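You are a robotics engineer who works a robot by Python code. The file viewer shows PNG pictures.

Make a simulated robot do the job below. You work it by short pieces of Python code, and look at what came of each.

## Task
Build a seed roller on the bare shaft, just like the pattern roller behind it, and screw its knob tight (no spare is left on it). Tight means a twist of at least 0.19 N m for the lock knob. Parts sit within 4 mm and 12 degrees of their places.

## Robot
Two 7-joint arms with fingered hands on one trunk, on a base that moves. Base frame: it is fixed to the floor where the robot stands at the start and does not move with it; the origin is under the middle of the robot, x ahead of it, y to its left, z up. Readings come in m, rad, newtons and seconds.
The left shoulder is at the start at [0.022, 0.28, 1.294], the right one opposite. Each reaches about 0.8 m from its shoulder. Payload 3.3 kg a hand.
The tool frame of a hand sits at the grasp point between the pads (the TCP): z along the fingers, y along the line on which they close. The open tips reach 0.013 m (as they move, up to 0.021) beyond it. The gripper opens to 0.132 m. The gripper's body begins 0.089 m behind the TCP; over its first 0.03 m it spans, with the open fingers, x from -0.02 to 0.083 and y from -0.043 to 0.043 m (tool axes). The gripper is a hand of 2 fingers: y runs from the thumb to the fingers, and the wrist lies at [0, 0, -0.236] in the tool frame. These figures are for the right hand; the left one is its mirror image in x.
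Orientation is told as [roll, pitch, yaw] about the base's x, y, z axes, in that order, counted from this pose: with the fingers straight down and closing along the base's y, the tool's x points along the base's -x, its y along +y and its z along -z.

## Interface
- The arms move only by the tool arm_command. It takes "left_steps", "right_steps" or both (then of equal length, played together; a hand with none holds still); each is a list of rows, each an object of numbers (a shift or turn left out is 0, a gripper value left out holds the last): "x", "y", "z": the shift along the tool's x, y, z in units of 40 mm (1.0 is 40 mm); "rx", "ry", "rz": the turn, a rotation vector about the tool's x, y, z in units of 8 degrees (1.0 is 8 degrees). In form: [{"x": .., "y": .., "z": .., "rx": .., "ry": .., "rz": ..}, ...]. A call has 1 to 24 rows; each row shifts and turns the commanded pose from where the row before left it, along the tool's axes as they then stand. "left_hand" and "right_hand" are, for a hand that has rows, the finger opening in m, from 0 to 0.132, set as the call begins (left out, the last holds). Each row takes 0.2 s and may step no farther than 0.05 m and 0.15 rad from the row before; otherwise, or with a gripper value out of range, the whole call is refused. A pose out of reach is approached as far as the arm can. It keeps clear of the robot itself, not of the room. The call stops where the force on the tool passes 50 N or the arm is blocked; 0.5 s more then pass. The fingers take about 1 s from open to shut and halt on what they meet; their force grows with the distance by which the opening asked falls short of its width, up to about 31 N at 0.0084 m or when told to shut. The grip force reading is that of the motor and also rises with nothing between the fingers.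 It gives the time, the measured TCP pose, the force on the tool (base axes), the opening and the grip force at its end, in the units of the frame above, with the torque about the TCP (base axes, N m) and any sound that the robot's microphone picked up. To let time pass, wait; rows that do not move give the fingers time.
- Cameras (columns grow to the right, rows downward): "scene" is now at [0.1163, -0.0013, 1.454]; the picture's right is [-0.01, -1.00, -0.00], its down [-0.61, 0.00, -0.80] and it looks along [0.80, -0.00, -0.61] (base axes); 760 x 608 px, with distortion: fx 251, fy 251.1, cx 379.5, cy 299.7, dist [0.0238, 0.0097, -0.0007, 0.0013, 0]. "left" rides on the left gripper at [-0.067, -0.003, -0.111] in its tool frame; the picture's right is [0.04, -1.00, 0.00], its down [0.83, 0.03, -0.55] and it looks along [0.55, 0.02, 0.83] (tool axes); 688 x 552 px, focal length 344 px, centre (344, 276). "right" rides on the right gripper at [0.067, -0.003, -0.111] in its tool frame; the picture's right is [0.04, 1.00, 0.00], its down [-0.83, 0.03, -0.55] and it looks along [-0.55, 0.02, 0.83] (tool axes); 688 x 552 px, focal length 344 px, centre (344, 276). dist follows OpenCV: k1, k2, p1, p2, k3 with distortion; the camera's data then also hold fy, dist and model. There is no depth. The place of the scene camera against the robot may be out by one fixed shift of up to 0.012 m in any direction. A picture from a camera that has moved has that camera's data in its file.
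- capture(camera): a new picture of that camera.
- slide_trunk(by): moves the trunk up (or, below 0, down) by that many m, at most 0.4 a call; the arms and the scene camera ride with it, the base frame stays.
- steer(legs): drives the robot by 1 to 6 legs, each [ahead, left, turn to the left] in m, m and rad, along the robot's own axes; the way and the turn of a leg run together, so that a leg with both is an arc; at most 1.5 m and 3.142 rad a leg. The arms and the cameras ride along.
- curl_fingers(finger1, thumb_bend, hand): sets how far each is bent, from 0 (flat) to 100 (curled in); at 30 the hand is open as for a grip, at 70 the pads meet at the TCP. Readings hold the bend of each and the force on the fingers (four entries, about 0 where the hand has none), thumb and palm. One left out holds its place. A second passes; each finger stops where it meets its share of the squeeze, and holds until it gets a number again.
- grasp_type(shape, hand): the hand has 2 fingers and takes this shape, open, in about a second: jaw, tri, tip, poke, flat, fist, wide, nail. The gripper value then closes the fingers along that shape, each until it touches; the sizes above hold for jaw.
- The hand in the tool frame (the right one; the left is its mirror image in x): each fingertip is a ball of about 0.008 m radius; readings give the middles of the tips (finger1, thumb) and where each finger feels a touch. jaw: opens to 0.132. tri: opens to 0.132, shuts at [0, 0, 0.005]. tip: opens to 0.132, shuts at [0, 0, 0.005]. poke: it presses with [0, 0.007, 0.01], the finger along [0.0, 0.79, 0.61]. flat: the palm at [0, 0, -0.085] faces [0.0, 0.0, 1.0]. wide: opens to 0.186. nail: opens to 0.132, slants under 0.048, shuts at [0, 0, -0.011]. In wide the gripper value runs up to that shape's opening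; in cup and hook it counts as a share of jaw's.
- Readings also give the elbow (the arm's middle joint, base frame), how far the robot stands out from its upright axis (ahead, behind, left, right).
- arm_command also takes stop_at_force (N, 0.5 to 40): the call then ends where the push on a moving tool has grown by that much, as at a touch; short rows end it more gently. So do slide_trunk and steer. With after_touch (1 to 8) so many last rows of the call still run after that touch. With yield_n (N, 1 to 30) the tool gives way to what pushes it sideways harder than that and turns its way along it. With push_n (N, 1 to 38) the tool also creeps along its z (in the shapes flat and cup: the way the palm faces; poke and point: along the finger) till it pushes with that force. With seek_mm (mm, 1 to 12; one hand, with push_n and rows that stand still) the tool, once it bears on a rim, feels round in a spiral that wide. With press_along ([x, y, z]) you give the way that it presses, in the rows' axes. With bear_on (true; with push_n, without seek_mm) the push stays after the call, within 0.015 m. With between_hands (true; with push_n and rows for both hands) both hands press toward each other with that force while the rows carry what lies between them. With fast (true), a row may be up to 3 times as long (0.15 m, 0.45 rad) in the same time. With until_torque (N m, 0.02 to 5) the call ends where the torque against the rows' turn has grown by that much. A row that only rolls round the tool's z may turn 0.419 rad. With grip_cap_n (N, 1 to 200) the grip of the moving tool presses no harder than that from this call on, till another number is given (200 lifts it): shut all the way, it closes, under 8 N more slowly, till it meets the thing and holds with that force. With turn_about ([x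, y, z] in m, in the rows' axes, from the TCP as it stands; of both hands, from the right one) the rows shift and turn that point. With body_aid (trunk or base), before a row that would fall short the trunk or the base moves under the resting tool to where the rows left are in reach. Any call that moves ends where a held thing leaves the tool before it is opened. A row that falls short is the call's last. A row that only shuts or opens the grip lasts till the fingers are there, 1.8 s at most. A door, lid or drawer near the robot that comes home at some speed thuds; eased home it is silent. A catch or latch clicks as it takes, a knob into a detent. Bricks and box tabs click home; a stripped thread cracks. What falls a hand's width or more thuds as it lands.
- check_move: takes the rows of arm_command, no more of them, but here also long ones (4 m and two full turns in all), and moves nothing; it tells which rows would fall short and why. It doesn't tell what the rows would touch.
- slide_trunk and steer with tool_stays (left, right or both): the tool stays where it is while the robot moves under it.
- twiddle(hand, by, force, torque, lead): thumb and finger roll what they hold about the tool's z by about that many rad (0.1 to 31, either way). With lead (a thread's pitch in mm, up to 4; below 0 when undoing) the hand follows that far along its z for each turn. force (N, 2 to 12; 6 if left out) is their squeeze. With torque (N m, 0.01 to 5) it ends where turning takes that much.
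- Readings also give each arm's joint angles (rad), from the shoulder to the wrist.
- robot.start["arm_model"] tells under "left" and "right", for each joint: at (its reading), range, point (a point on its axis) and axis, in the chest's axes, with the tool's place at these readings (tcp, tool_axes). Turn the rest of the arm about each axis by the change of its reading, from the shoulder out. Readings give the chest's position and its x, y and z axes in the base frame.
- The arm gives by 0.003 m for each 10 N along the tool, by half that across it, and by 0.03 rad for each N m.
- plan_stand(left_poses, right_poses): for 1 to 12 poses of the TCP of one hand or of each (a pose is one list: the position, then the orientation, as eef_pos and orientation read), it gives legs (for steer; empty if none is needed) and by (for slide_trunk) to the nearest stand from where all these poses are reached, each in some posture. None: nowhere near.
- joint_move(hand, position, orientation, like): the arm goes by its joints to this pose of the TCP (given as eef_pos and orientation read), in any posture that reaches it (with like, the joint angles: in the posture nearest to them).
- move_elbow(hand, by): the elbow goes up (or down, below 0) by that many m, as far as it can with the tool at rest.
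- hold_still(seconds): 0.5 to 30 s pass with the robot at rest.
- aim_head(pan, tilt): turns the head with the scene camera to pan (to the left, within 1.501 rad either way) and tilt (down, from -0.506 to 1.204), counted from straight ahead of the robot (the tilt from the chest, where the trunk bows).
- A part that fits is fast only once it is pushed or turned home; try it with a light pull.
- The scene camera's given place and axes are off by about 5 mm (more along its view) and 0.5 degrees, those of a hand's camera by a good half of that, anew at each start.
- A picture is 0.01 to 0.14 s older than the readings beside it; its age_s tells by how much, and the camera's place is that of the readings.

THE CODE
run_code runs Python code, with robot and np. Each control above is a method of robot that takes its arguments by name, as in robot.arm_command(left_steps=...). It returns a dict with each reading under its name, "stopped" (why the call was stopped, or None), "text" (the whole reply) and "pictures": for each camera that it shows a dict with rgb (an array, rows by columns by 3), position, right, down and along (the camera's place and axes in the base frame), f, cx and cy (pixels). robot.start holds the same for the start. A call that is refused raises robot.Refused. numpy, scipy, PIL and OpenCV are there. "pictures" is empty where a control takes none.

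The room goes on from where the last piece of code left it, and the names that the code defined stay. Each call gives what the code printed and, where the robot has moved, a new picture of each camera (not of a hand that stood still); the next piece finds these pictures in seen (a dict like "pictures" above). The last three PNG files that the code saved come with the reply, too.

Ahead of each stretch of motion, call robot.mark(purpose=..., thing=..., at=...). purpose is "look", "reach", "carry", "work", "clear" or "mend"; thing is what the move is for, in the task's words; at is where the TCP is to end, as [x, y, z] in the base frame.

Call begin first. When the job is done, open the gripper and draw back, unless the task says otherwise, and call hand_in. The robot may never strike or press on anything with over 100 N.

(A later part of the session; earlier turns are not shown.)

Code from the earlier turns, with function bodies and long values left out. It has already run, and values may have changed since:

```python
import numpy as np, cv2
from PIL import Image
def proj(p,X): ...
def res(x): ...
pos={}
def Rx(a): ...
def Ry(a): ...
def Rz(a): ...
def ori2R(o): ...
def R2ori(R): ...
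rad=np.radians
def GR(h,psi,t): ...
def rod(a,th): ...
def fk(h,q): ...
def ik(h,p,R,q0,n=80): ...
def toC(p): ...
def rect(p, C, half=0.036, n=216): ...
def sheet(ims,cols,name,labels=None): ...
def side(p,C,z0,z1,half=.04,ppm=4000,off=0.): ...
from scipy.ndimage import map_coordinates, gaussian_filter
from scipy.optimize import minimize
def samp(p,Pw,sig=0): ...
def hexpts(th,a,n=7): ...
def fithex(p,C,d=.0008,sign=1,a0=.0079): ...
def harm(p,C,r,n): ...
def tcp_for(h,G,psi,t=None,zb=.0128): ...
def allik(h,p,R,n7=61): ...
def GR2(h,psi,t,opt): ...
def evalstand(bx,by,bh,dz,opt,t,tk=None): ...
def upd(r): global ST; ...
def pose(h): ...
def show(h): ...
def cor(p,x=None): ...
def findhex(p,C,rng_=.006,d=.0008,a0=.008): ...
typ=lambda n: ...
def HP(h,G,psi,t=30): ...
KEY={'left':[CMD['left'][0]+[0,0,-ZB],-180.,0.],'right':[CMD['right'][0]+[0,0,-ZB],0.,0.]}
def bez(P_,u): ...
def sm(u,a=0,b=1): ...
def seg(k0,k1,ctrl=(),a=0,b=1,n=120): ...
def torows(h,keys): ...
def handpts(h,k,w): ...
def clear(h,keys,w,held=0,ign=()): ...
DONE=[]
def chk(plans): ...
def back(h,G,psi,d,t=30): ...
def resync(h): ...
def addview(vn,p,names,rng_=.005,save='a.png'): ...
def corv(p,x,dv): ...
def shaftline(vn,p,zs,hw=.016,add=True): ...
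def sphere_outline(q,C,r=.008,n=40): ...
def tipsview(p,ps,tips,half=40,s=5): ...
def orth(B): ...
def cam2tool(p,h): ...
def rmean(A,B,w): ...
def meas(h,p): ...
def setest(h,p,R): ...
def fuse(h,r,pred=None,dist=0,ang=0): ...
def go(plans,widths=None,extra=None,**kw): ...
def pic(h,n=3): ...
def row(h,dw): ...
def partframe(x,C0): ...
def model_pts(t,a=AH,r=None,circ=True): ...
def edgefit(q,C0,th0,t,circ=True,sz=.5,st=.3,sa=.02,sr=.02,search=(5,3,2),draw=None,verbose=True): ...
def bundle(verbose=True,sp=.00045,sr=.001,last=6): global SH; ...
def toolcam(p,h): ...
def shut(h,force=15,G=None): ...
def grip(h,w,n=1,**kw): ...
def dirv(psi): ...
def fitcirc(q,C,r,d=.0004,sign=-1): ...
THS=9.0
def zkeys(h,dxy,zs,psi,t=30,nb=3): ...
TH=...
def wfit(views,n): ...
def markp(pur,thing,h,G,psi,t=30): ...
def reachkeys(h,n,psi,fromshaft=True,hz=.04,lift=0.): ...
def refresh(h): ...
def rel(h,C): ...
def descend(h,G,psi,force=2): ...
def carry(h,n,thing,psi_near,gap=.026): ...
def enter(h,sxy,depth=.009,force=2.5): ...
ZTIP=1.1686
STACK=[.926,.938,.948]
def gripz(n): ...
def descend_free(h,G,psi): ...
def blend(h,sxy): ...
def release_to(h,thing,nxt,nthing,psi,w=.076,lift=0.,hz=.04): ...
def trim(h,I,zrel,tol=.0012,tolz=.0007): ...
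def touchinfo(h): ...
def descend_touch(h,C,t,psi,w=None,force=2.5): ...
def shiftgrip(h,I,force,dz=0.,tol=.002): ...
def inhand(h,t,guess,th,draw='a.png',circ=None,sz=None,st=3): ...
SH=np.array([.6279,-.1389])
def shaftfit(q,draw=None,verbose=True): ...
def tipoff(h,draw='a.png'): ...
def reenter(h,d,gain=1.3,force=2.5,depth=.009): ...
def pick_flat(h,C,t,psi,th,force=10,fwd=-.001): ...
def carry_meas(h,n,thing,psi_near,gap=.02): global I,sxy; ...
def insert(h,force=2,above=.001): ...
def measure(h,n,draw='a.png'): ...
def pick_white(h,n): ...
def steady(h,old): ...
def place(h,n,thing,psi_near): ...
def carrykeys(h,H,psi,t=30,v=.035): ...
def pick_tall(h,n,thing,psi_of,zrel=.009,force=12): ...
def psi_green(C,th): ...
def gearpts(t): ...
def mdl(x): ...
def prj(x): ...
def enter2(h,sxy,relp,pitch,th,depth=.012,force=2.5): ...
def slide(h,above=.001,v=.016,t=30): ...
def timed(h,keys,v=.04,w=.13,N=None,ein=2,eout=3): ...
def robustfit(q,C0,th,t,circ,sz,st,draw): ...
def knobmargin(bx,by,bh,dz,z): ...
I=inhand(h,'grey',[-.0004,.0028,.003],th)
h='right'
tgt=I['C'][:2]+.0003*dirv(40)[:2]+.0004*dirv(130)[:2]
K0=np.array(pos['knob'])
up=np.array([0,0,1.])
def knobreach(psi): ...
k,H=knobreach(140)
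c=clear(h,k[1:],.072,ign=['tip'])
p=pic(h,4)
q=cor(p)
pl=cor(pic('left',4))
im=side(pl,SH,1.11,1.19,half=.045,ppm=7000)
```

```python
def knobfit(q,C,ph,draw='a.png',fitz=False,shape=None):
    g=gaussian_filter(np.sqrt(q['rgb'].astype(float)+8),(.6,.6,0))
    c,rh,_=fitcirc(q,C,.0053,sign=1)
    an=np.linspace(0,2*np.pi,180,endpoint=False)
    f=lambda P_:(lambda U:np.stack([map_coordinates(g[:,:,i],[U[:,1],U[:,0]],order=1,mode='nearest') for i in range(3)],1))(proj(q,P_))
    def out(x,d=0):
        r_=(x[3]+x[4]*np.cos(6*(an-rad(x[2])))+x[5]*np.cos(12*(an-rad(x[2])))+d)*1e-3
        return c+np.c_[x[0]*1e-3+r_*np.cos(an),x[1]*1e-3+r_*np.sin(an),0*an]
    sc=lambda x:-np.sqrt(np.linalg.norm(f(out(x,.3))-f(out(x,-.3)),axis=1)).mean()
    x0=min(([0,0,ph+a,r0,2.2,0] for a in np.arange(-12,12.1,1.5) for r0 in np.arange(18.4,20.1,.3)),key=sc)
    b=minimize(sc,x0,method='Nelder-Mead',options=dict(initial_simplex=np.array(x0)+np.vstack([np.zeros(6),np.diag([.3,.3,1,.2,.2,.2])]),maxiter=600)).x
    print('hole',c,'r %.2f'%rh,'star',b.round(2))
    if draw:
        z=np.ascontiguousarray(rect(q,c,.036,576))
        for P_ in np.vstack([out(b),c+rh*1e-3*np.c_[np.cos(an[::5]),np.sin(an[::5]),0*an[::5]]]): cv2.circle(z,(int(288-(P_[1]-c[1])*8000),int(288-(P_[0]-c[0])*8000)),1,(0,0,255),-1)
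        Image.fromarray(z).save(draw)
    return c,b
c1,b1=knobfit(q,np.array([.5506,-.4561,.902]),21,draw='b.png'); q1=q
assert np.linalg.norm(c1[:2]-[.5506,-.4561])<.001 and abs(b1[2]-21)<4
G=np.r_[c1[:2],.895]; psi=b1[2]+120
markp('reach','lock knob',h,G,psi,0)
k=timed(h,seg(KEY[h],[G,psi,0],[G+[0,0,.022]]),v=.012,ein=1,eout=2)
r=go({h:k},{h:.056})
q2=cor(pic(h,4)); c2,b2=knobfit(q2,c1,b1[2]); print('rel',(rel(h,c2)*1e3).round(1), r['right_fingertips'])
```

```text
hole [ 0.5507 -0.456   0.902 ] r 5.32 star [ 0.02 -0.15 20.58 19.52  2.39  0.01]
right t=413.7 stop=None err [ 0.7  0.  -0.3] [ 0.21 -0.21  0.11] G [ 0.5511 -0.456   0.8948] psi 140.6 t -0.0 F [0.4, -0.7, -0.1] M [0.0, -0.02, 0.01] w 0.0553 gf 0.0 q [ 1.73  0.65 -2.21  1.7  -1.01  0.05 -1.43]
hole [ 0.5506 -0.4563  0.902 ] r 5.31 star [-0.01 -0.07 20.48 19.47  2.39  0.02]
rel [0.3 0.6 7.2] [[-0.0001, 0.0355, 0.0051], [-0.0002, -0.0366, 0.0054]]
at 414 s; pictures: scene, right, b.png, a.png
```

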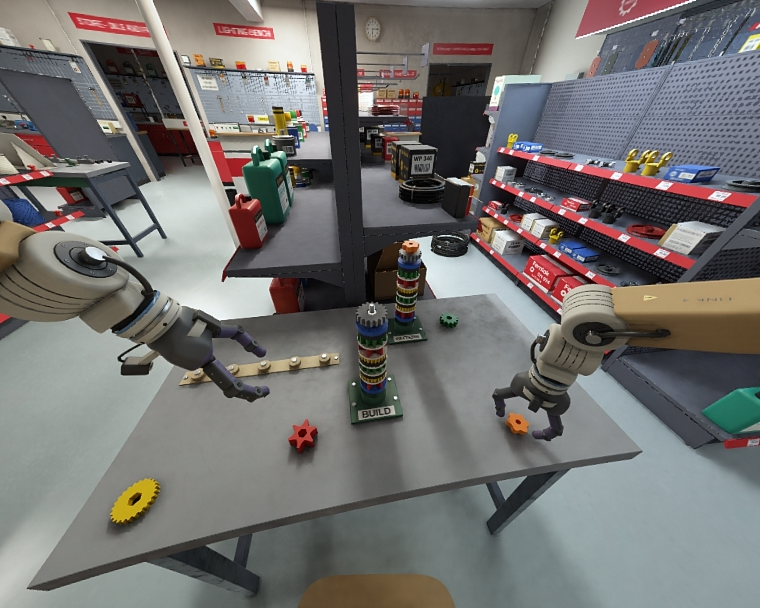

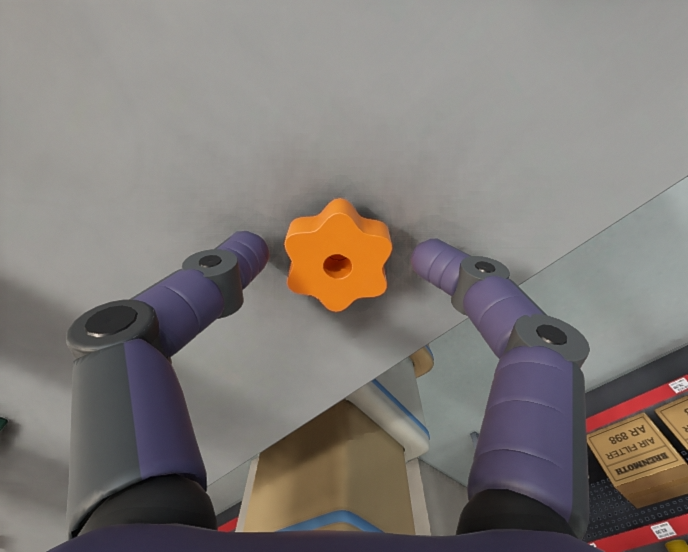

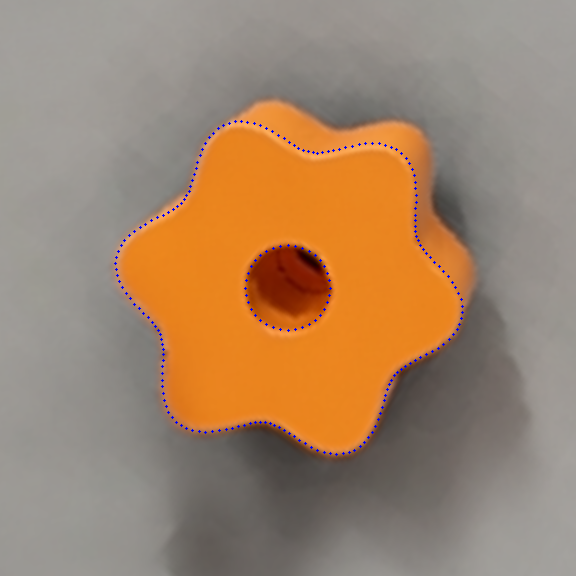

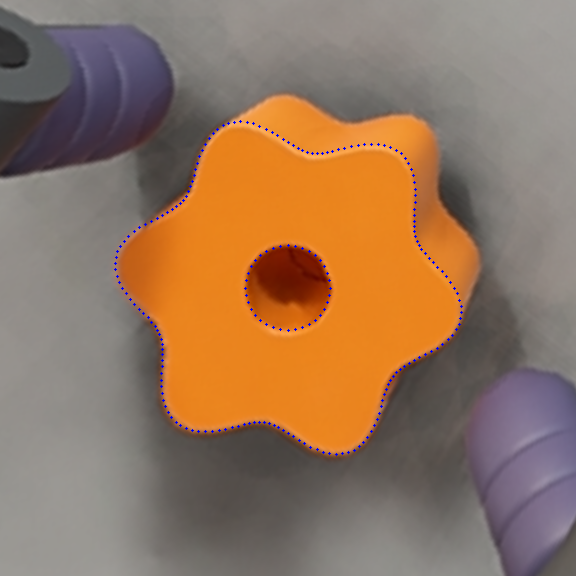

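```python
r=grip(h,0,n=2,grip_cap_n=16)
q3=cor(pic(h,4)); c3,b3=knobfit(q3,c2,b2[2]); print('rel',(rel(h,c3)*1e3).round(1),'psi',KEY[h][1]); print(r['text'])
```

```text
right t=415.3 None err [ 0.3 -0.   0.2] w 0.0326 gf 15.9 F [0.3, -0.7, 0.7] tips [[-0.0004, 0.0234, 0.0054], [0.0001, -0.0237, 0.0035]] [14.7, 0.0, 0.0, 0.1, 14.6, 0.0]
hole [ 0.5497 -0.4569  0.902 ] r 5.30 star [-0.   -0.14 20.56 19.47  2.43  0.01]
rel [0.7 1.7 7.1] psi 140.66164270924568
time: 415.3
left_eef_pos: [0.5388, 0.0432, 1.1048]
left_orientation: [-0.001, 0.523, 1.958]
left_ft_force: [0.6, -0.2, -0.8]
left_mean force: [0.09, 0.1, -0.12]
left_moment: [0.01, -0.01, 0.03]
left_gripper_width: 0.0652
left_grip_force: 0.0
left_shape: jaw
left_bend: [50.0, 50.0]
left_finger forces: [0.0, 0.0, 0.0, 0.1, 0.0, 0.0]
left_fingertips: [[-0.0002, 0.0406, 0.0048], [-0.0003, -0.0409, 0.0036]]
left_joint angles: [1.988, 0.935, -1.761, 2.159, -1.016, 0.229, 0.155]
left_elbow: [0.3629, 0.3576, 1.3666]
right_eef_pos: [0.5522, -0.456, 0.9007]
right_orientation: [-0.005, 0.001, 2.455]
right_ft_force: [0.3, -0.7, 0.7]
right_mean force: [0.34, 0.08, 0.09]
right_moment: [-0.05, 0.02, 0.0]
right_gripper_width: 0.0326
right_grip_force: 15.9
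right_shape: jaw
right_bend: [61.0, 60.0]
right_finger forces: [14.7, 0.0, 0.0, 0.1, 14.6, 0.0]
right_fingertips: [[-0.0004, 0.0234, 0.0054], [0.0001, -0.0237, 0.0035]]
right_touch: [[-0.0005, 0.0198, 0.0047], [-0.0002, -0.0178, 0.0038]]
right_joint angles: [1.731, 0.648, -2.211, 1.695, -1.009, 0.054, -1.431]
right_elbow: [0.4259, -0.5802, 1.313]
right joints allow a turn about the tool's z of: [4.538, -1.571]
trunk travel left (down, up): [-0.574, 0.187]
robot x, y, heading: [0.1602, -0.1438, 0.0]
stands out: [0.471, 0.306, 0.563, 0.514]
chest position: [0.1665, -0.1423, 1.2913]
chest axes: [[0.9999, 0.0002, -0.0113], [-0.0002, 1.0, -0.0001], [0.0113, 0.0001, 0.9999]]
head pan, tilt: [-0.005, 0.648]
at 415 s; pictures: scene, right, a.png
```

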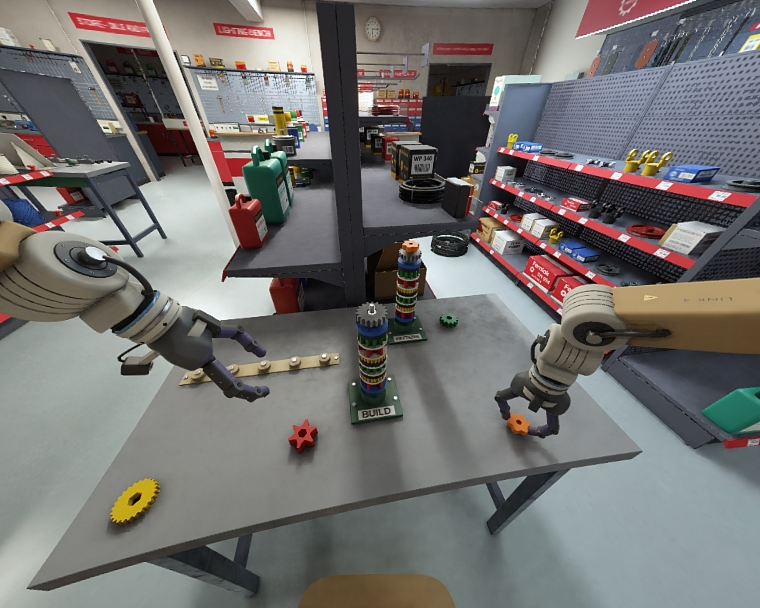

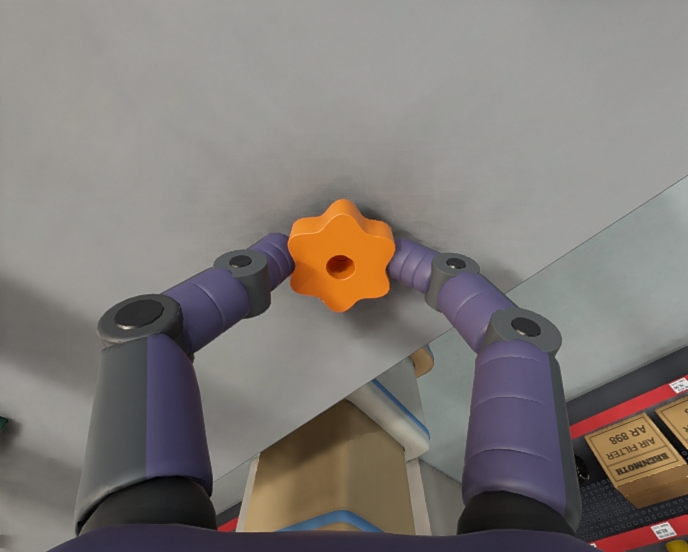

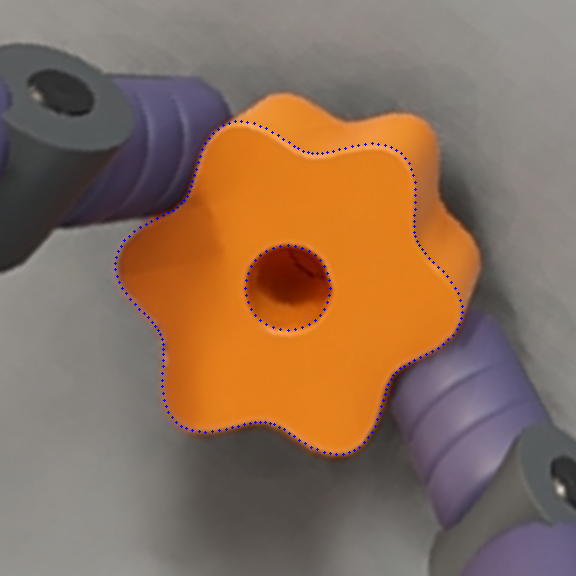

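```python
KREL=rel(h,c3).copy(); KDPH=b3[2]-KEY[h][1]; DONE.append('knob')
robot.mark(purpose='carry',thing='lock knob',at=[round(float(SH[0]),4),round(float(SH[1]),4),1.19])
r=upd(robot.slide_trunk(by=.10)); print(r['stopped'],r['time'],r['right_eef_pos'],r['left_eef_pos'],r['right_gripper_width'],r['right_grip_force'],r['right_ft_force'],r['right_joint angles'],r['chest position'],r['trunk travel left (down, up)'])
refresh('right'); refresh('left'); print(KEY)
q=cor(pic(h,4)); c,b=knobfit(q,KEY[h][0]+Rz(rad(KEY[h][1]))@KREL,KEY[h][1]+KDPH); print('rel',(rel(h,c)*1e3).round(1))
```

```text
None 417.1 [0.5528, -0.4559, 1.0] [0.539, 0.0445, 1.2051] 0.0326 16.1 [0.2, 0.3, -0.2] [1.494, 0.721, -1.81, 1.639, -1.281, -0.08, -1.543] [0.1662, -0.1428, 1.3907] [-0.674, 0.087]
{'left': [array([0.54  , 0.0407, 1.1999]), np.float64(-67.73464309066352), np.float64(29.95396242391254)], 'right': [array([ 0.5515, -0.4552,  0.9946]), np.float64(140.62259642912485), np.float64(-0.03992239401798671)]}
hole [ 0.5499 -0.4561  1.0017] r 5.29 star [ 0.03 -0.12 20.53 19.46  2.44  0.04]
rel [0.7 1.7 7.1]
at 417 s; pictures: scene, right, left, a.png
```

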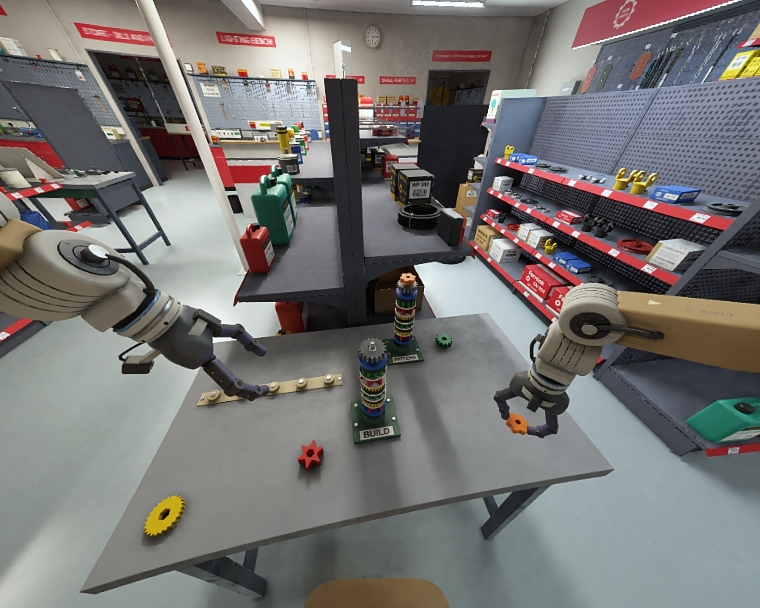

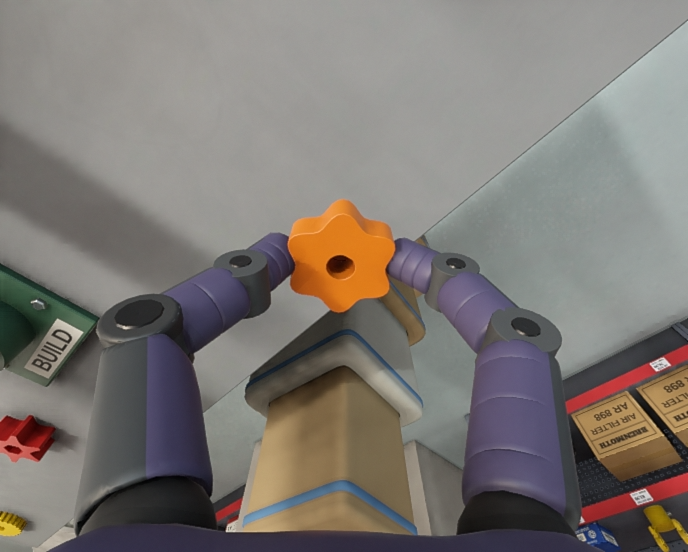

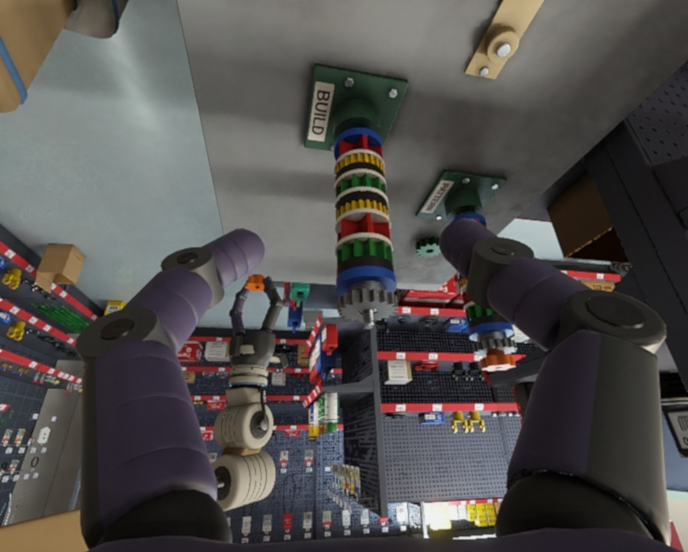

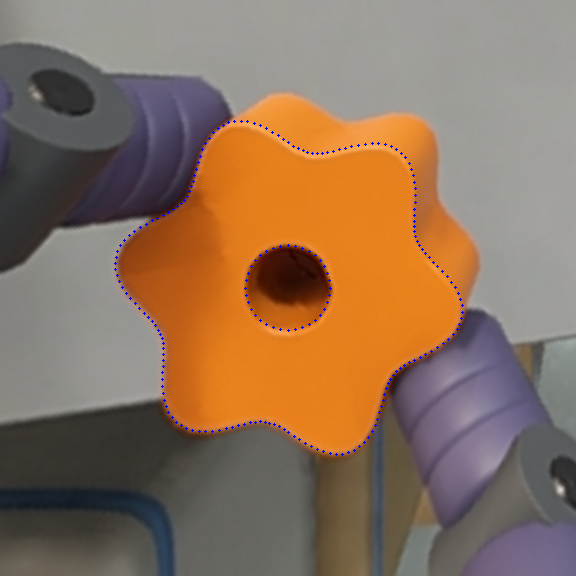

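```python
for bh in(0,10,16,22,28):
    print(bh,[knobmargin(.160,-.144,bh,.097,z) for z in(1.175,1.23)])
H=np.r_[SH,1.21]; G=KEY[h][0]
k=timed(h,seg(KEY[h],[H,200,0],[G+up*.18,np.r_[G[:2]*.7+H[:2]*.3,1.25],H+up*.04],.1,.9),v=.04); chk({h:k})
```

```text
0 [(-1,), (-1,)]
10 [(np.float64(0.22), [2.03, -0.18, -2.19, 1.02, -1.2, 0.75], np.float64(1.2)), (np.float64(0.17), [2.22, -0.23, -2.37, 1.05, -1.02, 1.0], np.float64(1.3))]
16 [(np.float64(0.35), [2.11, 0.0, -2.21, 1.31, -1.08, 0.68], np.float64(1.3)), (np.float64(0.31), [2.24, -0.03, -2.26, 1.25, -1.11, 0.84], np.float64(1.25))]
22 [(np.float64(0.37), [2.14, 0.18, -2.2, 1.51, -1.09, 0.59], np.float64(1.3)), (np.float64(0.34), [2.28, 0.14, -2.23, 1.46, -1.12, 0.75], np.float64(1.25))]
28 [(np.float64(0.34), [2.2, 0.33, -2.23, 1.69, -1.08, 0.54], np.float64(1.3)), (np.float64(0.33), [2.33, 0.3, -2.24, 1.64, -1.13, 0.69], np.float64(1.25))]
right hand would fall short: row 12, 13, 14, 15 (row 12: the arm would meet the robot's body; short by 0.022 m and 0.052 rad; no clear posture reaches the last pose from here; it does with the base 0.071 m ahead and 0.071 to the left; it does with the tool turned by [0.244, -0.105, 0.0] rad about the base axes; with body_aid the robot looks for a place from which the rows are in reach)
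right fingertips at the last pose, as now bent (base frame): [[0.636, -0.161, 1.209], [0.62, -0.116, 1.21]]
at 417 s; pictures: scene
```

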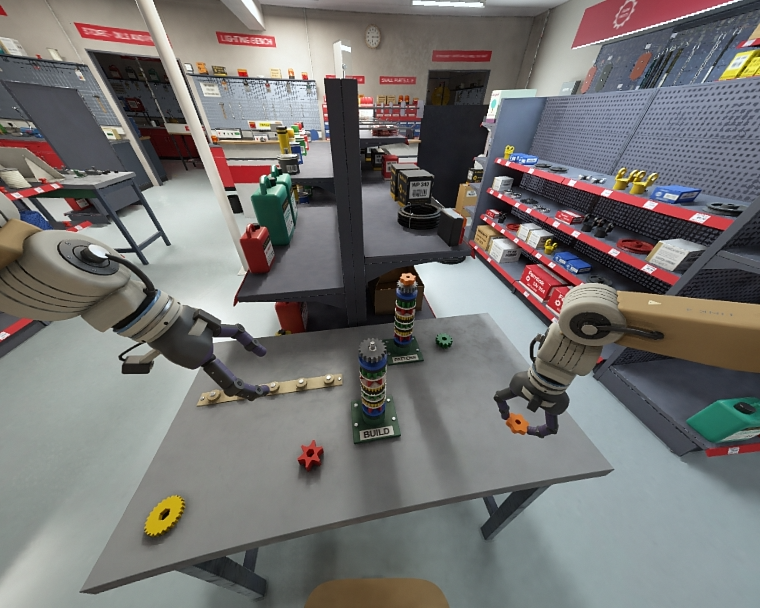

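```python
r=upd(robot.steer(legs=[[0,0,.38]])); print(r['text'])
KEY['right'][1]+=21.8; KEY['left'][1]+=21.8
refresh('right'); refresh('left'); print(KEY)
q=cor(pic(h,4)); c,b=knobfit(q,KEY[h][0]+Rz(rad(KEY[h][1]))@KREL,KEY[h][1]+KDPH,draw=None); print('rel',(rel(h,c)*1e3).round(1))
pl=cor(pic('left',4))
im=side(pl,SH,1.10,1.19,half=.045,ppm=7000)
cv2.line(im,(im.shape[1]//2,0),(im.shape[1]//2,im.shape[0]),(0,255,0),1)
Image.fromarray(im).save('b.png'); print(pl['position'])
```

```text
time: 418.8
left_eef_pos: [0.4435, 0.1698, 1.2052]
left_orientation: [0.0, 0.524, 2.335]
left_ft_force: [-0.1, 0.1, 0.5]
left_moment: [0.02, -0.03, -0.02]
left_gripper_width: 0.0652
left_grip_force: 0.0
left_shape: jaw
left_bend: [50.0, 50.0]
left_finger forces: [0.0, 0.0, 0.0, 0.1, 0.0, 0.0]
left_fingertips: [[-0.0002, 0.0406, 0.0048], [-0.0003, -0.0409, 0.0036]]
left_joint angles: [1.573, 0.906, -1.185, 2.129, -1.368, 0.168, 0.106]
left_elbow: [0.1824, 0.3966, 1.4006]
right_eef_pos: [0.6407, -0.288, 1.0003]
right_orientation: [-0.002, 0.0, 2.832]
right_ft_force: [0.1, 0.5, -0.2]
right_moment: [0.01, 0.01, 0.02]
right_gripper_width: 0.0326
right_grip_force: 15.3
right_shape: jaw
right_bend: [61.0, 60.0]
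right_finger forces: [14.6, 0.0, 0.0, 0.0, 14.6, 0.1]
right_fingertips: [[-0.0004, 0.0234, 0.0054], [0.0001, -0.0237, 0.0035]]
right_touch: [[-0.0002, 0.0188, 0.0057], [0.0, -0.0179, 0.0045]]
right_joint angles: [1.496, 0.721, -1.81, 1.637, -1.279, -0.08, -1.545]
right_elbow: [0.566, -0.4698, 1.3647]
trunk travel left (down, up): [-0.673, 0.088]
robot x, y, heading: [0.1574, -0.1434, 0.375]
stands out: [0.471, 0.299, 0.561, 0.522]
chest position: [0.1648, -0.142, 1.3906]
chest axes: [[0.9296, 0.3686, -0.005], [-0.3686, 0.9296, 0.0003], [0.0047, 0.0016, 1.0]]
head pan, tilt: [-0.005, 0.648]
{'left': [array([0.4459, 0.1674, 1.2004]), np.float64(-46.1480158586141), np.float64(30.055405142654283)], 'right': [array([ 0.6399, -0.2887,  0.9946]), np.float64(162.2268774866866), np.float64(-0.00026581808784998154)]}
hole [ 0.6388 -0.2902  1.0017] r 5.29 star [ 0.   -0.01 42.18 19.34  2.18 -0.11]
rel [0.5 1.8 7.1]
[0.3685 0.2484 1.2677]
at 419 s; pictures: scene, right, left, b.png
```

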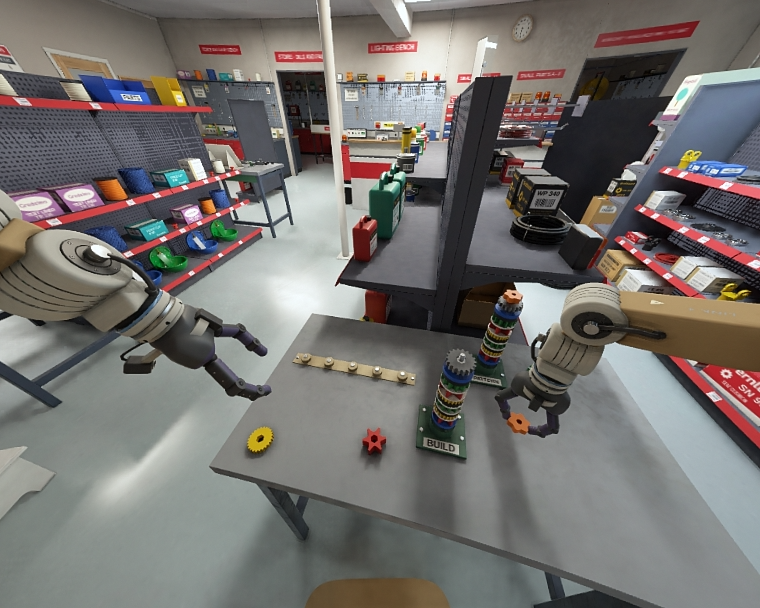

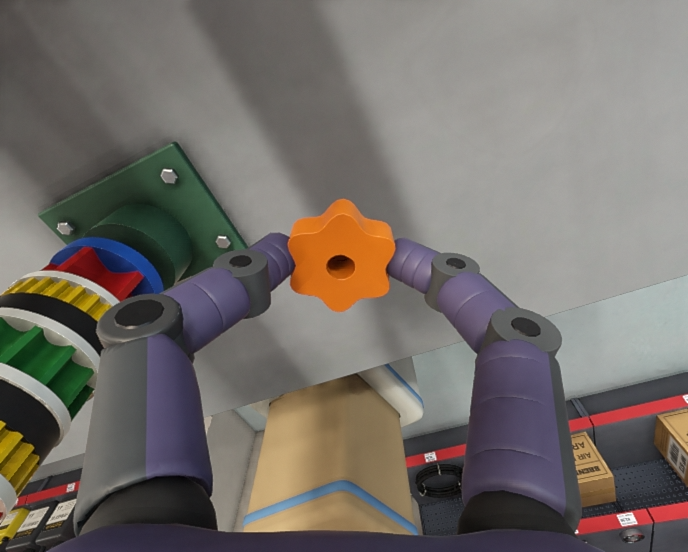

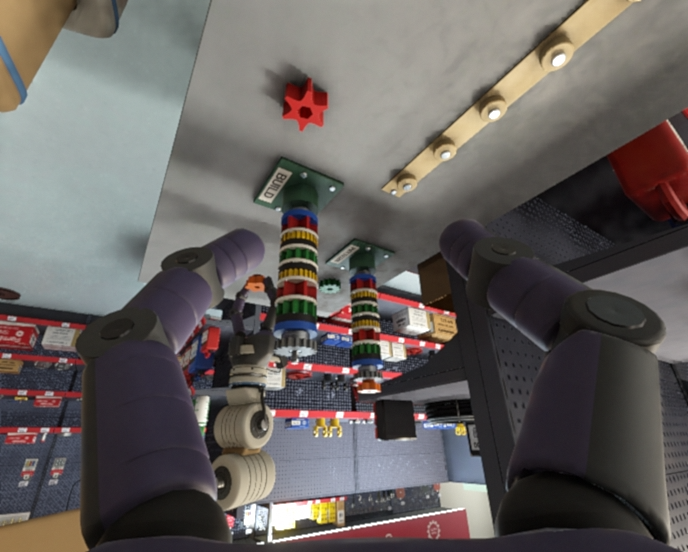

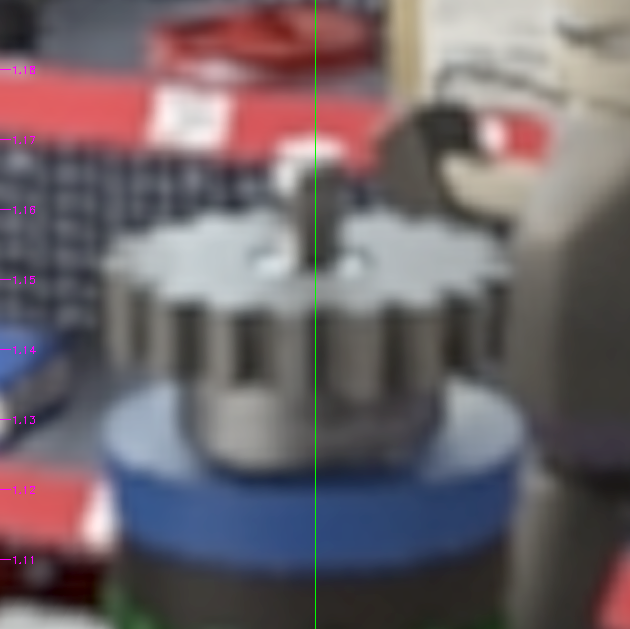

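```python
KB=.0149  # knob bottom below the fingertip midpoint
PS0=242; S0=SH+np.array([-.001,-.0005])
H=np.r_[S0-(Rz(rad(PS0))@KREL)[:2],ZTIP+.015+KB]; G=KEY[h][0]
k=seg(KEY[h],[H+up*.008,PS0,0],[G+up*.2,np.r_[G[:2]*.9+H[:2]*.1,1.27],H+up*.06+np.array([0,-.03,0]),H+up*.03],.05,.9)+[[H+up*z,PS0,0] for z in np.linspace(.007,0,8)]
k=timed(h,k,v=.035,w=.135,ein=2,eout=4); c=clear(h,k,.034,.022,['knob','tip']); print(len(k),c)
for kk in k: print(kk[0].round(3),round(kk[1]),round(np.linalg.norm(kk[0][:2]-SH),3))
t=robot.check_move(right_steps=torows(h,k))['text']; print(t)
if 'every row' in t and min(list(c.values())+[1])>.008:
    markp('carry','lock knob',h,H-up*.017,PS0,0); r=go({h:k})
    qh=cor(pic(h,4)); c,b=knobfit(qh,KEY[h][0]+Rz(rad(KEY[h][1]))@KREL,KEY[h][1]+KDPH,draw=None); print('rel',(rel(h,c)*1e3).round(1))
    Image.fromarray(rect(qh,np.r_[SH,1.153],.04,640)).save('a.png')
    pl=cor(pic('left',6)); im=side(pl,SH,1.11,1.22,half=.045,ppm=7000)
    cv2.line(im,(im.shape[1]//2,0),(im.shape[1]//2,im.shape[0]),(0,255,0),1); Image.fromarray(im).save('b.png')
```

```text
18 {'shaft': 0.015}
[ 0.64  -0.289  1.006] 162 0.15
[ 0.64  -0.288  1.029] 162 0.15
[ 0.64  -0.288  1.063] 162 0.149
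[ 0.64  -0.285  1.097] 164 0.147
[ 0.639 -0.281  1.131] 167 0.143
[ 0.638 -0.274  1.165] 172 0.136
[ 0.637 -0.263  1.194] 179 0.125
[ 0.636 -0.251  1.214] 187 0.112
[ 0.634 -0.238  1.226] 194 0.099
[ 0.633 -0.225  1.235] 202 0.086
[ 0.632 -0.211  1.24 ] 209 0.072
[ 0.63  -0.197  1.242] 217 0.058
[ 0.629 -0.182  1.241] 225 0.044
[ 0.628 -0.167  1.237] 232 0.028
[ 0.627 -0.154  1.231] 238 0.015
[ 0.626 -0.142  1.218] 242 0.003
[ 0.626 -0.138  1.205] 242 0.002
[ 0.626 -0.138  1.198] 242 0.002
every row is in reach
right fingertips at the last pose, as now bent (base frame): [[0.646, -0.15, 1.199], [0.603, -0.127, 1.2]]
right t=423.0 stop=None err [-1.3 -1.   0.6] [ 0.08 -0.08  0.16] G [ 0.6245 -0.1389  1.1991] psi 242.2 t -0.1 F [-0.7, -0.1, 0.2] M [0.04, -0.01, -0.01] w 0.0326 gf 15.8 q [ 2.22  0.16 -2.21  1.5  -1.09  0.66 -2.55]
   >> right_touch: [[-0.0002, 0.0191, 0.0049], [0.0009, -0.0178, 0.0041]]
hole [ 0.6259 -0.1404  1.2061] r 5.34 star [ -0.14   0.04 121.92  19.19   2.38   0.05]
rel [0.6 1.9 7.1]
at 423 s; pictures: scene, right, a.png, b.png
```

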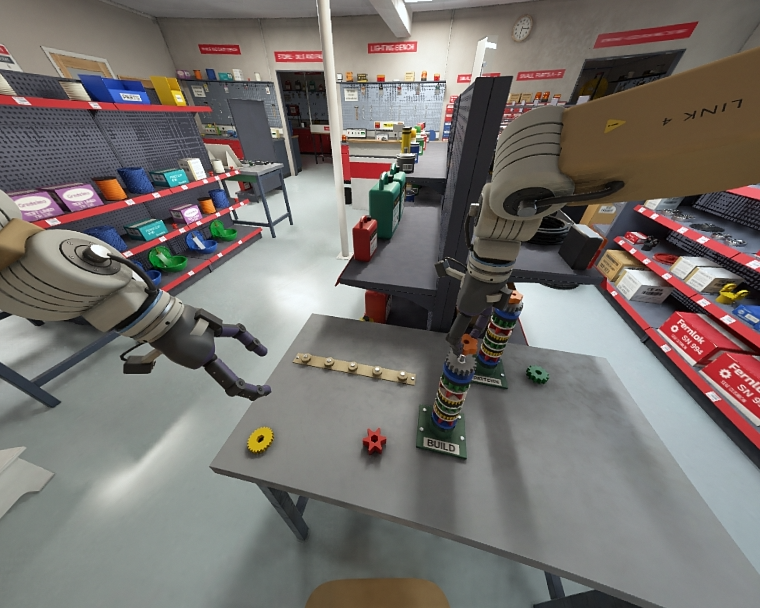

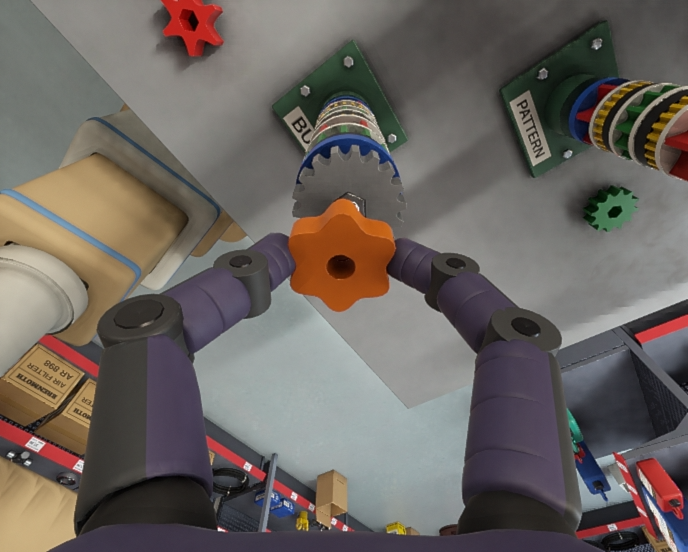

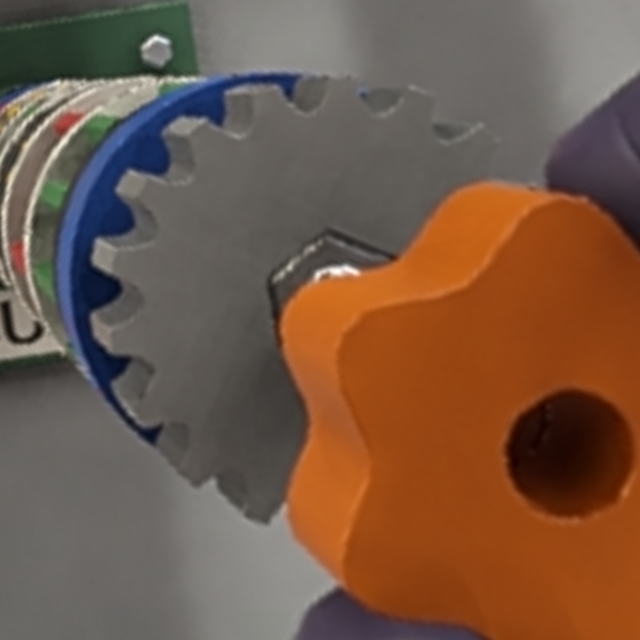

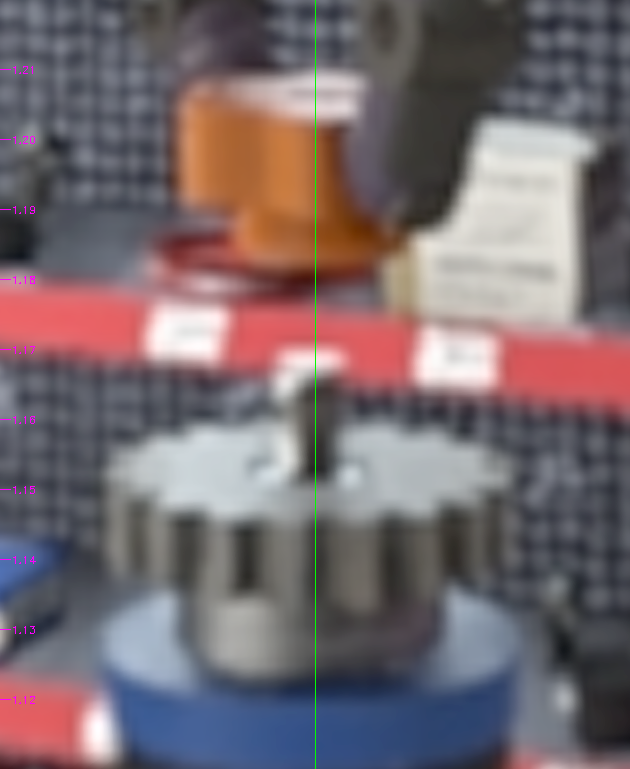

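```python
def gearfit(q,z=1.153,c0=(.6297,-.1415),draw='a.png',mask=None):
    g=gaussian_filter(np.sqrt(q['rgb'].astype(float)+8),(.5,.5,0))
    f=lambda P_:(lambda U:np.stack([map_coordinates(g[:,:,i],[U[:,1],U[:,0]],order=1,mode='nearest') for i in range(3)],1))(proj(q,P_))
    ca=np.arctan2(*(q['position'][:2]-np.array(c0))[::-1])
    an=ca+np.linspace(-1.45,1.45,80); N=np.c_[np.cos(an),np.sin(an),0*an]
    th=rad(THS+60*np.arange(6)+30); th=[t_ for t_ in th if np.cos(t_-ca)>.1]
    def pts(x):
        c=np.r_[np.array(c0)+x[:2]*1e-3,z]; A=[];Nn=[]
        for t_ in th:
            n_=np.array([np.cos(t_),np.sin(t_),0]); e=np.array([-n_[1],n_[0],0])
            for u in np.linspace(-.004,.004,9): A.append(c+n_*.00808+e*u); Nn.append(n_)
        return np.array(A),np.array(Nn),c
    def sc(x):
        A,Nn,c=pts(x); return -np.sqrt(np.abs((f(A+.0003*Nn)-f(A-.0003*Nn)).mean(1).clip(0,None))).mean()
    x0=min((np.array([a,b]) for a in np.arange(-2,2.01,.1) for b in np.arange(-2,2.01,.1)),key=sc)
    A,Nn,c=pts(x0)
    if draw:
        zz=np.ascontiguousarray(rect(q,c,.036,720))
        a=np.linspace(0,6.28,120)
        for P_ in np.vstack([A,c+.0285*np.c_[np.cos(a),np.sin(a),0*a]]): cv2.circle(zz,(int(360-(P_[1]-c[1])*1e4),int(360-(P_[0]-c[0])*1e4)),1,(255,0,255),-1)
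        Image.fromarray(zz).save(draw)
    return c
cg=gearfit(qh); print(cg, 'shaft-knob', ((cg-c)[:2]*1e3).round(1))
def overlay_left(pl,ck,ph,cs,z0=1.135,z1=1.215,ppm=9000,half=.04,name='b.png'):
    im=side(pl,SH,z0,z1,half=half,ppm=ppm); o=pl['position']; d=np.r_[SH-o[:2],0]; d/=np.linalg.norm(d); l=np.array([d[1],-d[0],0])
    def put(P_,col):
        for X in P_:
            v=X-o; s=((np.r_[SH,0]-o)@d)/(v@d); Y=o+s*v
            cv2.circle(im,(int(((Y-np.r_[SH,0])@l+half)*ppm),int((z1-Y[2])*ppm)),1,col,-1)
    a=np.linspace(0,2*np.pi,120); r_=(19.5+2.4*np.cos(6*(a-rad(ph))))*1e-3; U=np.c_[np.cos(a),np.sin(a),0*a]
    for dz in(0,.0145): put(ck+U*r_[:,None]-[0,0,dz],(0,255,0))
    put(ck+U*.012-[0,0,.022],(0,255,0))
    for dz in(0,.012): put(cs+U*.0285-[0,0,dz],(255,0,255))
    put(np.r_[cs[:2],ZTIP]+U[::3]*.004,(255,0,255)); put(np.r_[cs[:2],1.129]+U*.0298,(255,0,255))
    Image.fromarray(im).save(name)
overlay_left(pl,c,b[2],cg,z0=1.12)
```

```text
[ 0.6284 -0.141   1.153 ] shaft-knob [ 2.5 -0.6]
at 423 s; pictures: a.png, b.png
```

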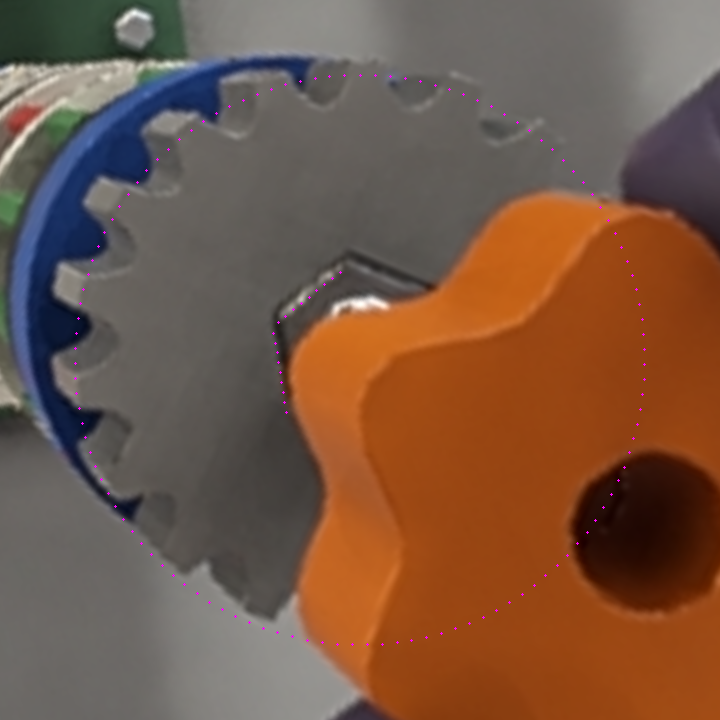

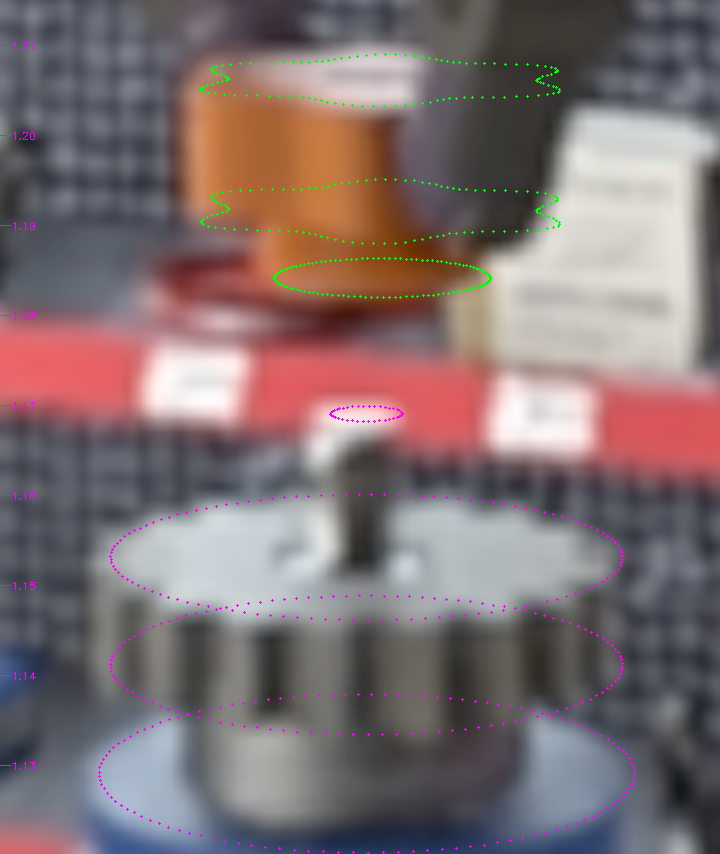

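```python
CG0=np.array([.6294,-.1420,1.153]); TPL=rect(qh,CG0,.036,360).astype(np.float32)
def gearreg(q):
    g=(np.arange(360)+.5)/360*.072-.036; Y,X=np.meshgrid(-g,-g); rr=np.hypot(X,Y); da=(np.arctan2(Y,X)-rad(62)+np.pi)%(2*np.pi)-np.pi
    m=(rr>.023)&(rr<.0275)&(np.abs(da)<1.15)
    f=lambda im:gaussian_filter(im.astype(float),(1,1,0)); T=f(TPL)[m]; T=T-T.mean(0)
    def sc(x):
        A=f(rect(q,CG0+np.r_[x,0]*1e-3,.036,360))[m]; A=A-A.mean(0); return -(A*T).sum()/np.sqrt((A*A).sum()*(T*T).sum())
    x0=min((np.array([a,b]) for a in np.arange(-3,3.1,1) for b in np.arange(-3,3.1,1)),key=sc)
    o=minimize(sc,x0,method='Nelder-Mead',options=dict(initial_simplex=x0+np.array([[0,0],[.4,0],[0,.4]]),xatol=.02)); print('reg',o.x.round(2),round(-o.fun,3)); return CG0+np.r_[o.x,0]*1e-3
dxy=(CG0-c)[:2]; print(dxy*1e3)
z0=KEY[h][0][2]; zs=list(np.linspace(z0,ZTIP+.002+KB,6)[1:])
r=go({h:zkeys(h,dxy,zs,KEY[h][1],0,3)},stop_at_force=3)
q=cor(pic(h,4)); c,b=knobfit(q,KEY[h][0]+Rz(rad(KEY[h][1]))@KREL,KEY[h][1]+KDPH,draw=None); print('rel',(rel(h,c)*1e3).round(1))
cg=gearreg(q); print('shaft-knob',((cg-c)[:2]*1e3).round(1))
Image.fromarray(rect(q,cg,.036,720)).save('a.png')
pl=cor(pic('left',6)); overlay_left(pl,c,b[2],cg,z0=1.12,z1=1.205)
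```

```text
[ 3.4974 -1.6009]
right t=424.9 stop=None err [ 0.6 -0.4 -0.1] [ 0.07 -0.04 -0.02] G [ 0.6283 -0.1407  1.1854] psi 242.1 t -0.0 F [0.9, -0.1, 0.3] M [0.01, 0.0, 0.01] w 0.0326 gf 15.8 q [ 2.18  0.17 -2.22  1.51 -1.07  0.63 -2.55]
   >> right_touch: [[-0.0006, 0.0195, 0.0047], [0.0002, -0.0183, 0.0044]]
hole [ 0.6297 -0.1422  1.1925] r 5.32 star [ -0.13   0.01 121.87  19.21   2.38   0.03]
rel [0.6 1.9 7.1]
reg [-0.51 -0.18] 0.759
shaft-knob [-0.8 -0. ]
at 425 s; pictures: scene, right, a.png, b.png
```

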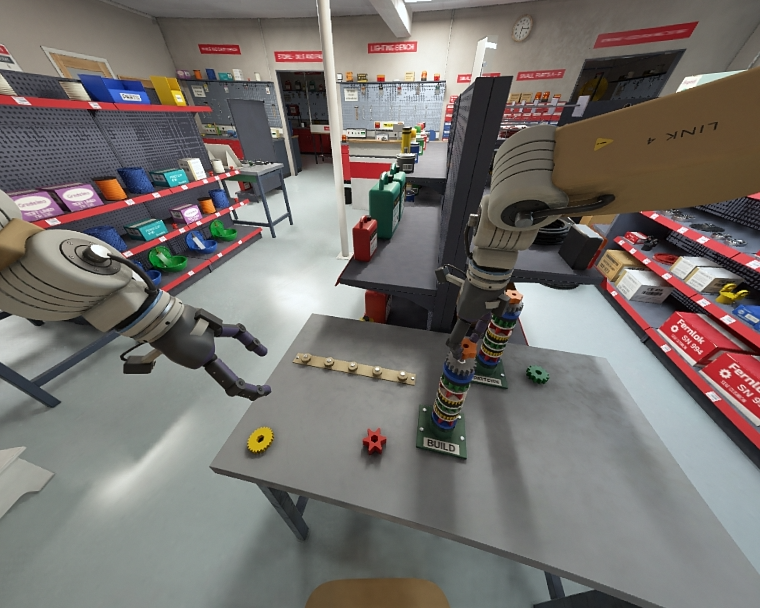

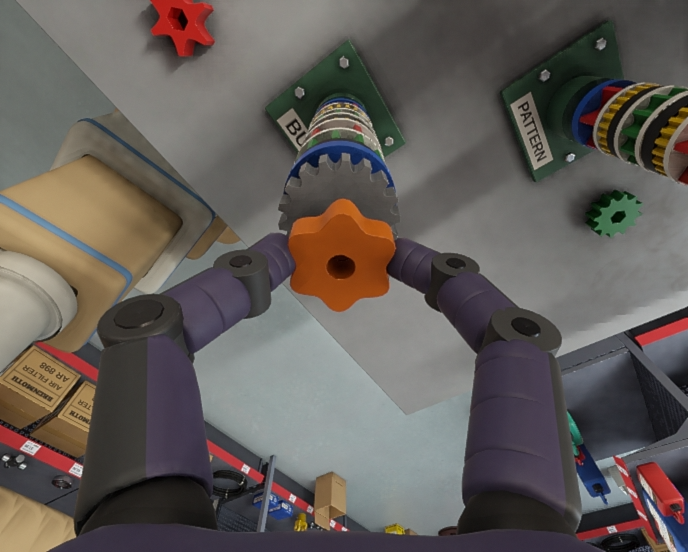

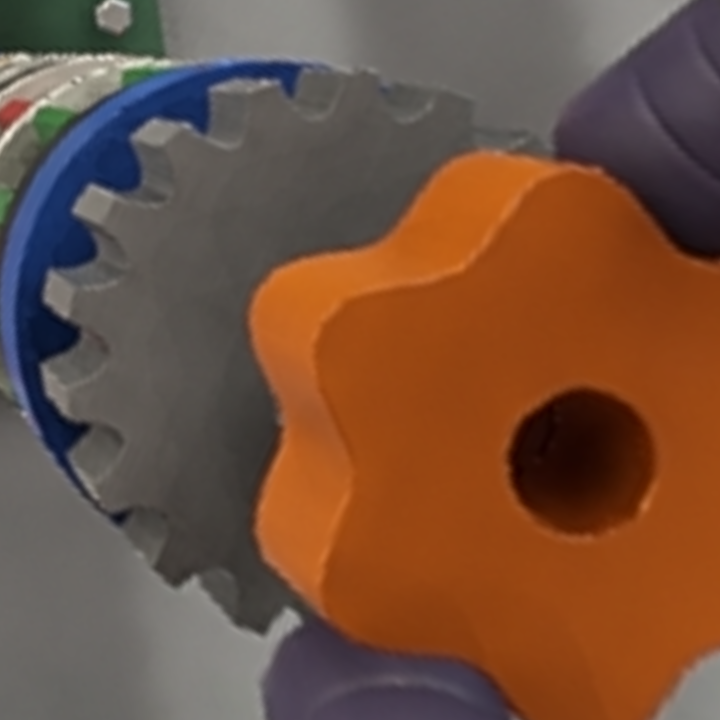

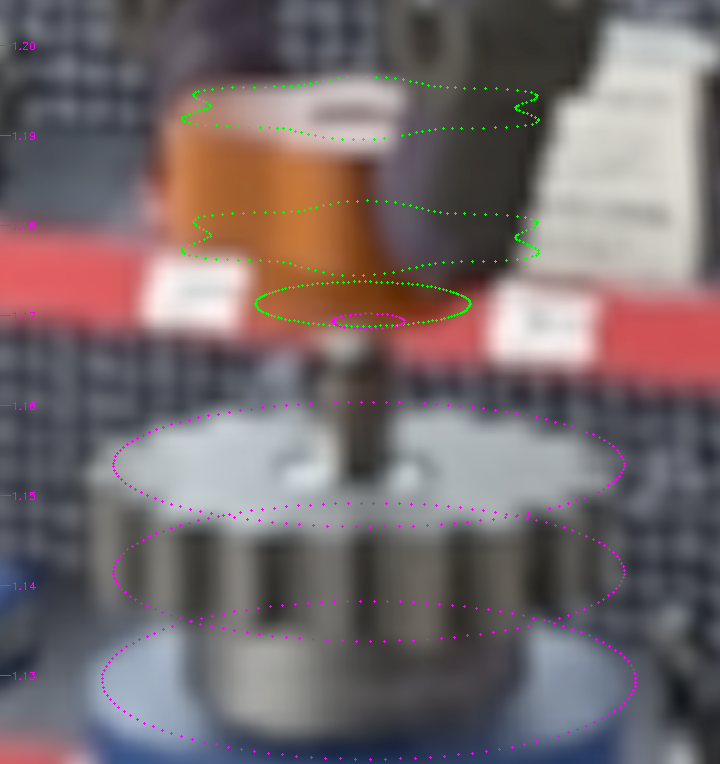

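```python
z0=KEY[h][0][2]; zs=[z0-.001*i for i in range(1,10)]
r=go({h:zkeys(h,np.array([-.0005,.0001]),zs,KEY[h][1],0,1)},stop_at_force=3)
print('knob bottom',KEY[h][0][2]-KB)
q=cor(pic(h,4)); c,b=knobfit(q,KEY[h][0]+Rz(rad(KEY[h][1]))@KREL,KEY[h][1]+KDPH,draw=None); print('rel',(rel(h,c)*1e3).round(1))
cg=gearreg(q); print('shaft-knob',((cg-c)[:2]*1e3).round(1))
Image.fromarray(rect(q,c,.036,720)).save('a.png')
pl=cor(pic('left',6)); overlay_left(pl,c,b[2],cg,z0=1.12,z1=1.205)
```

```text
right t=427.1 stop=None err [-0.2 -0.9 -0.9] [ 0.05 -0.07 -0.  ] G [ 0.6277 -0.141   1.1761] psi 242.1 t -0.0 F [0.0, 1.6, 0.1] M [-0.03, -0.01, 0.03] w 0.0326 gf 16.3 q [ 2.17  0.17 -2.22  1.52 -1.06  0.6  -2.54]
   >> right_touch: [[-0.001, 0.0193, 0.0045], [0.0001, -0.0178, 0.0037]]
knob bottom 1.1611749535691263
hole [ 0.6291 -0.1424  1.1832] r 5.30 star [ -0.14   0.01 121.99  19.19   2.38   0.06]
rel [0.6 1.9 7.1]
reg [-0.06 -0.75] 0.674
shaft-knob [ 0.2 -0.4]
at 427 s; pictures: scene, right, a.png, b.png
```

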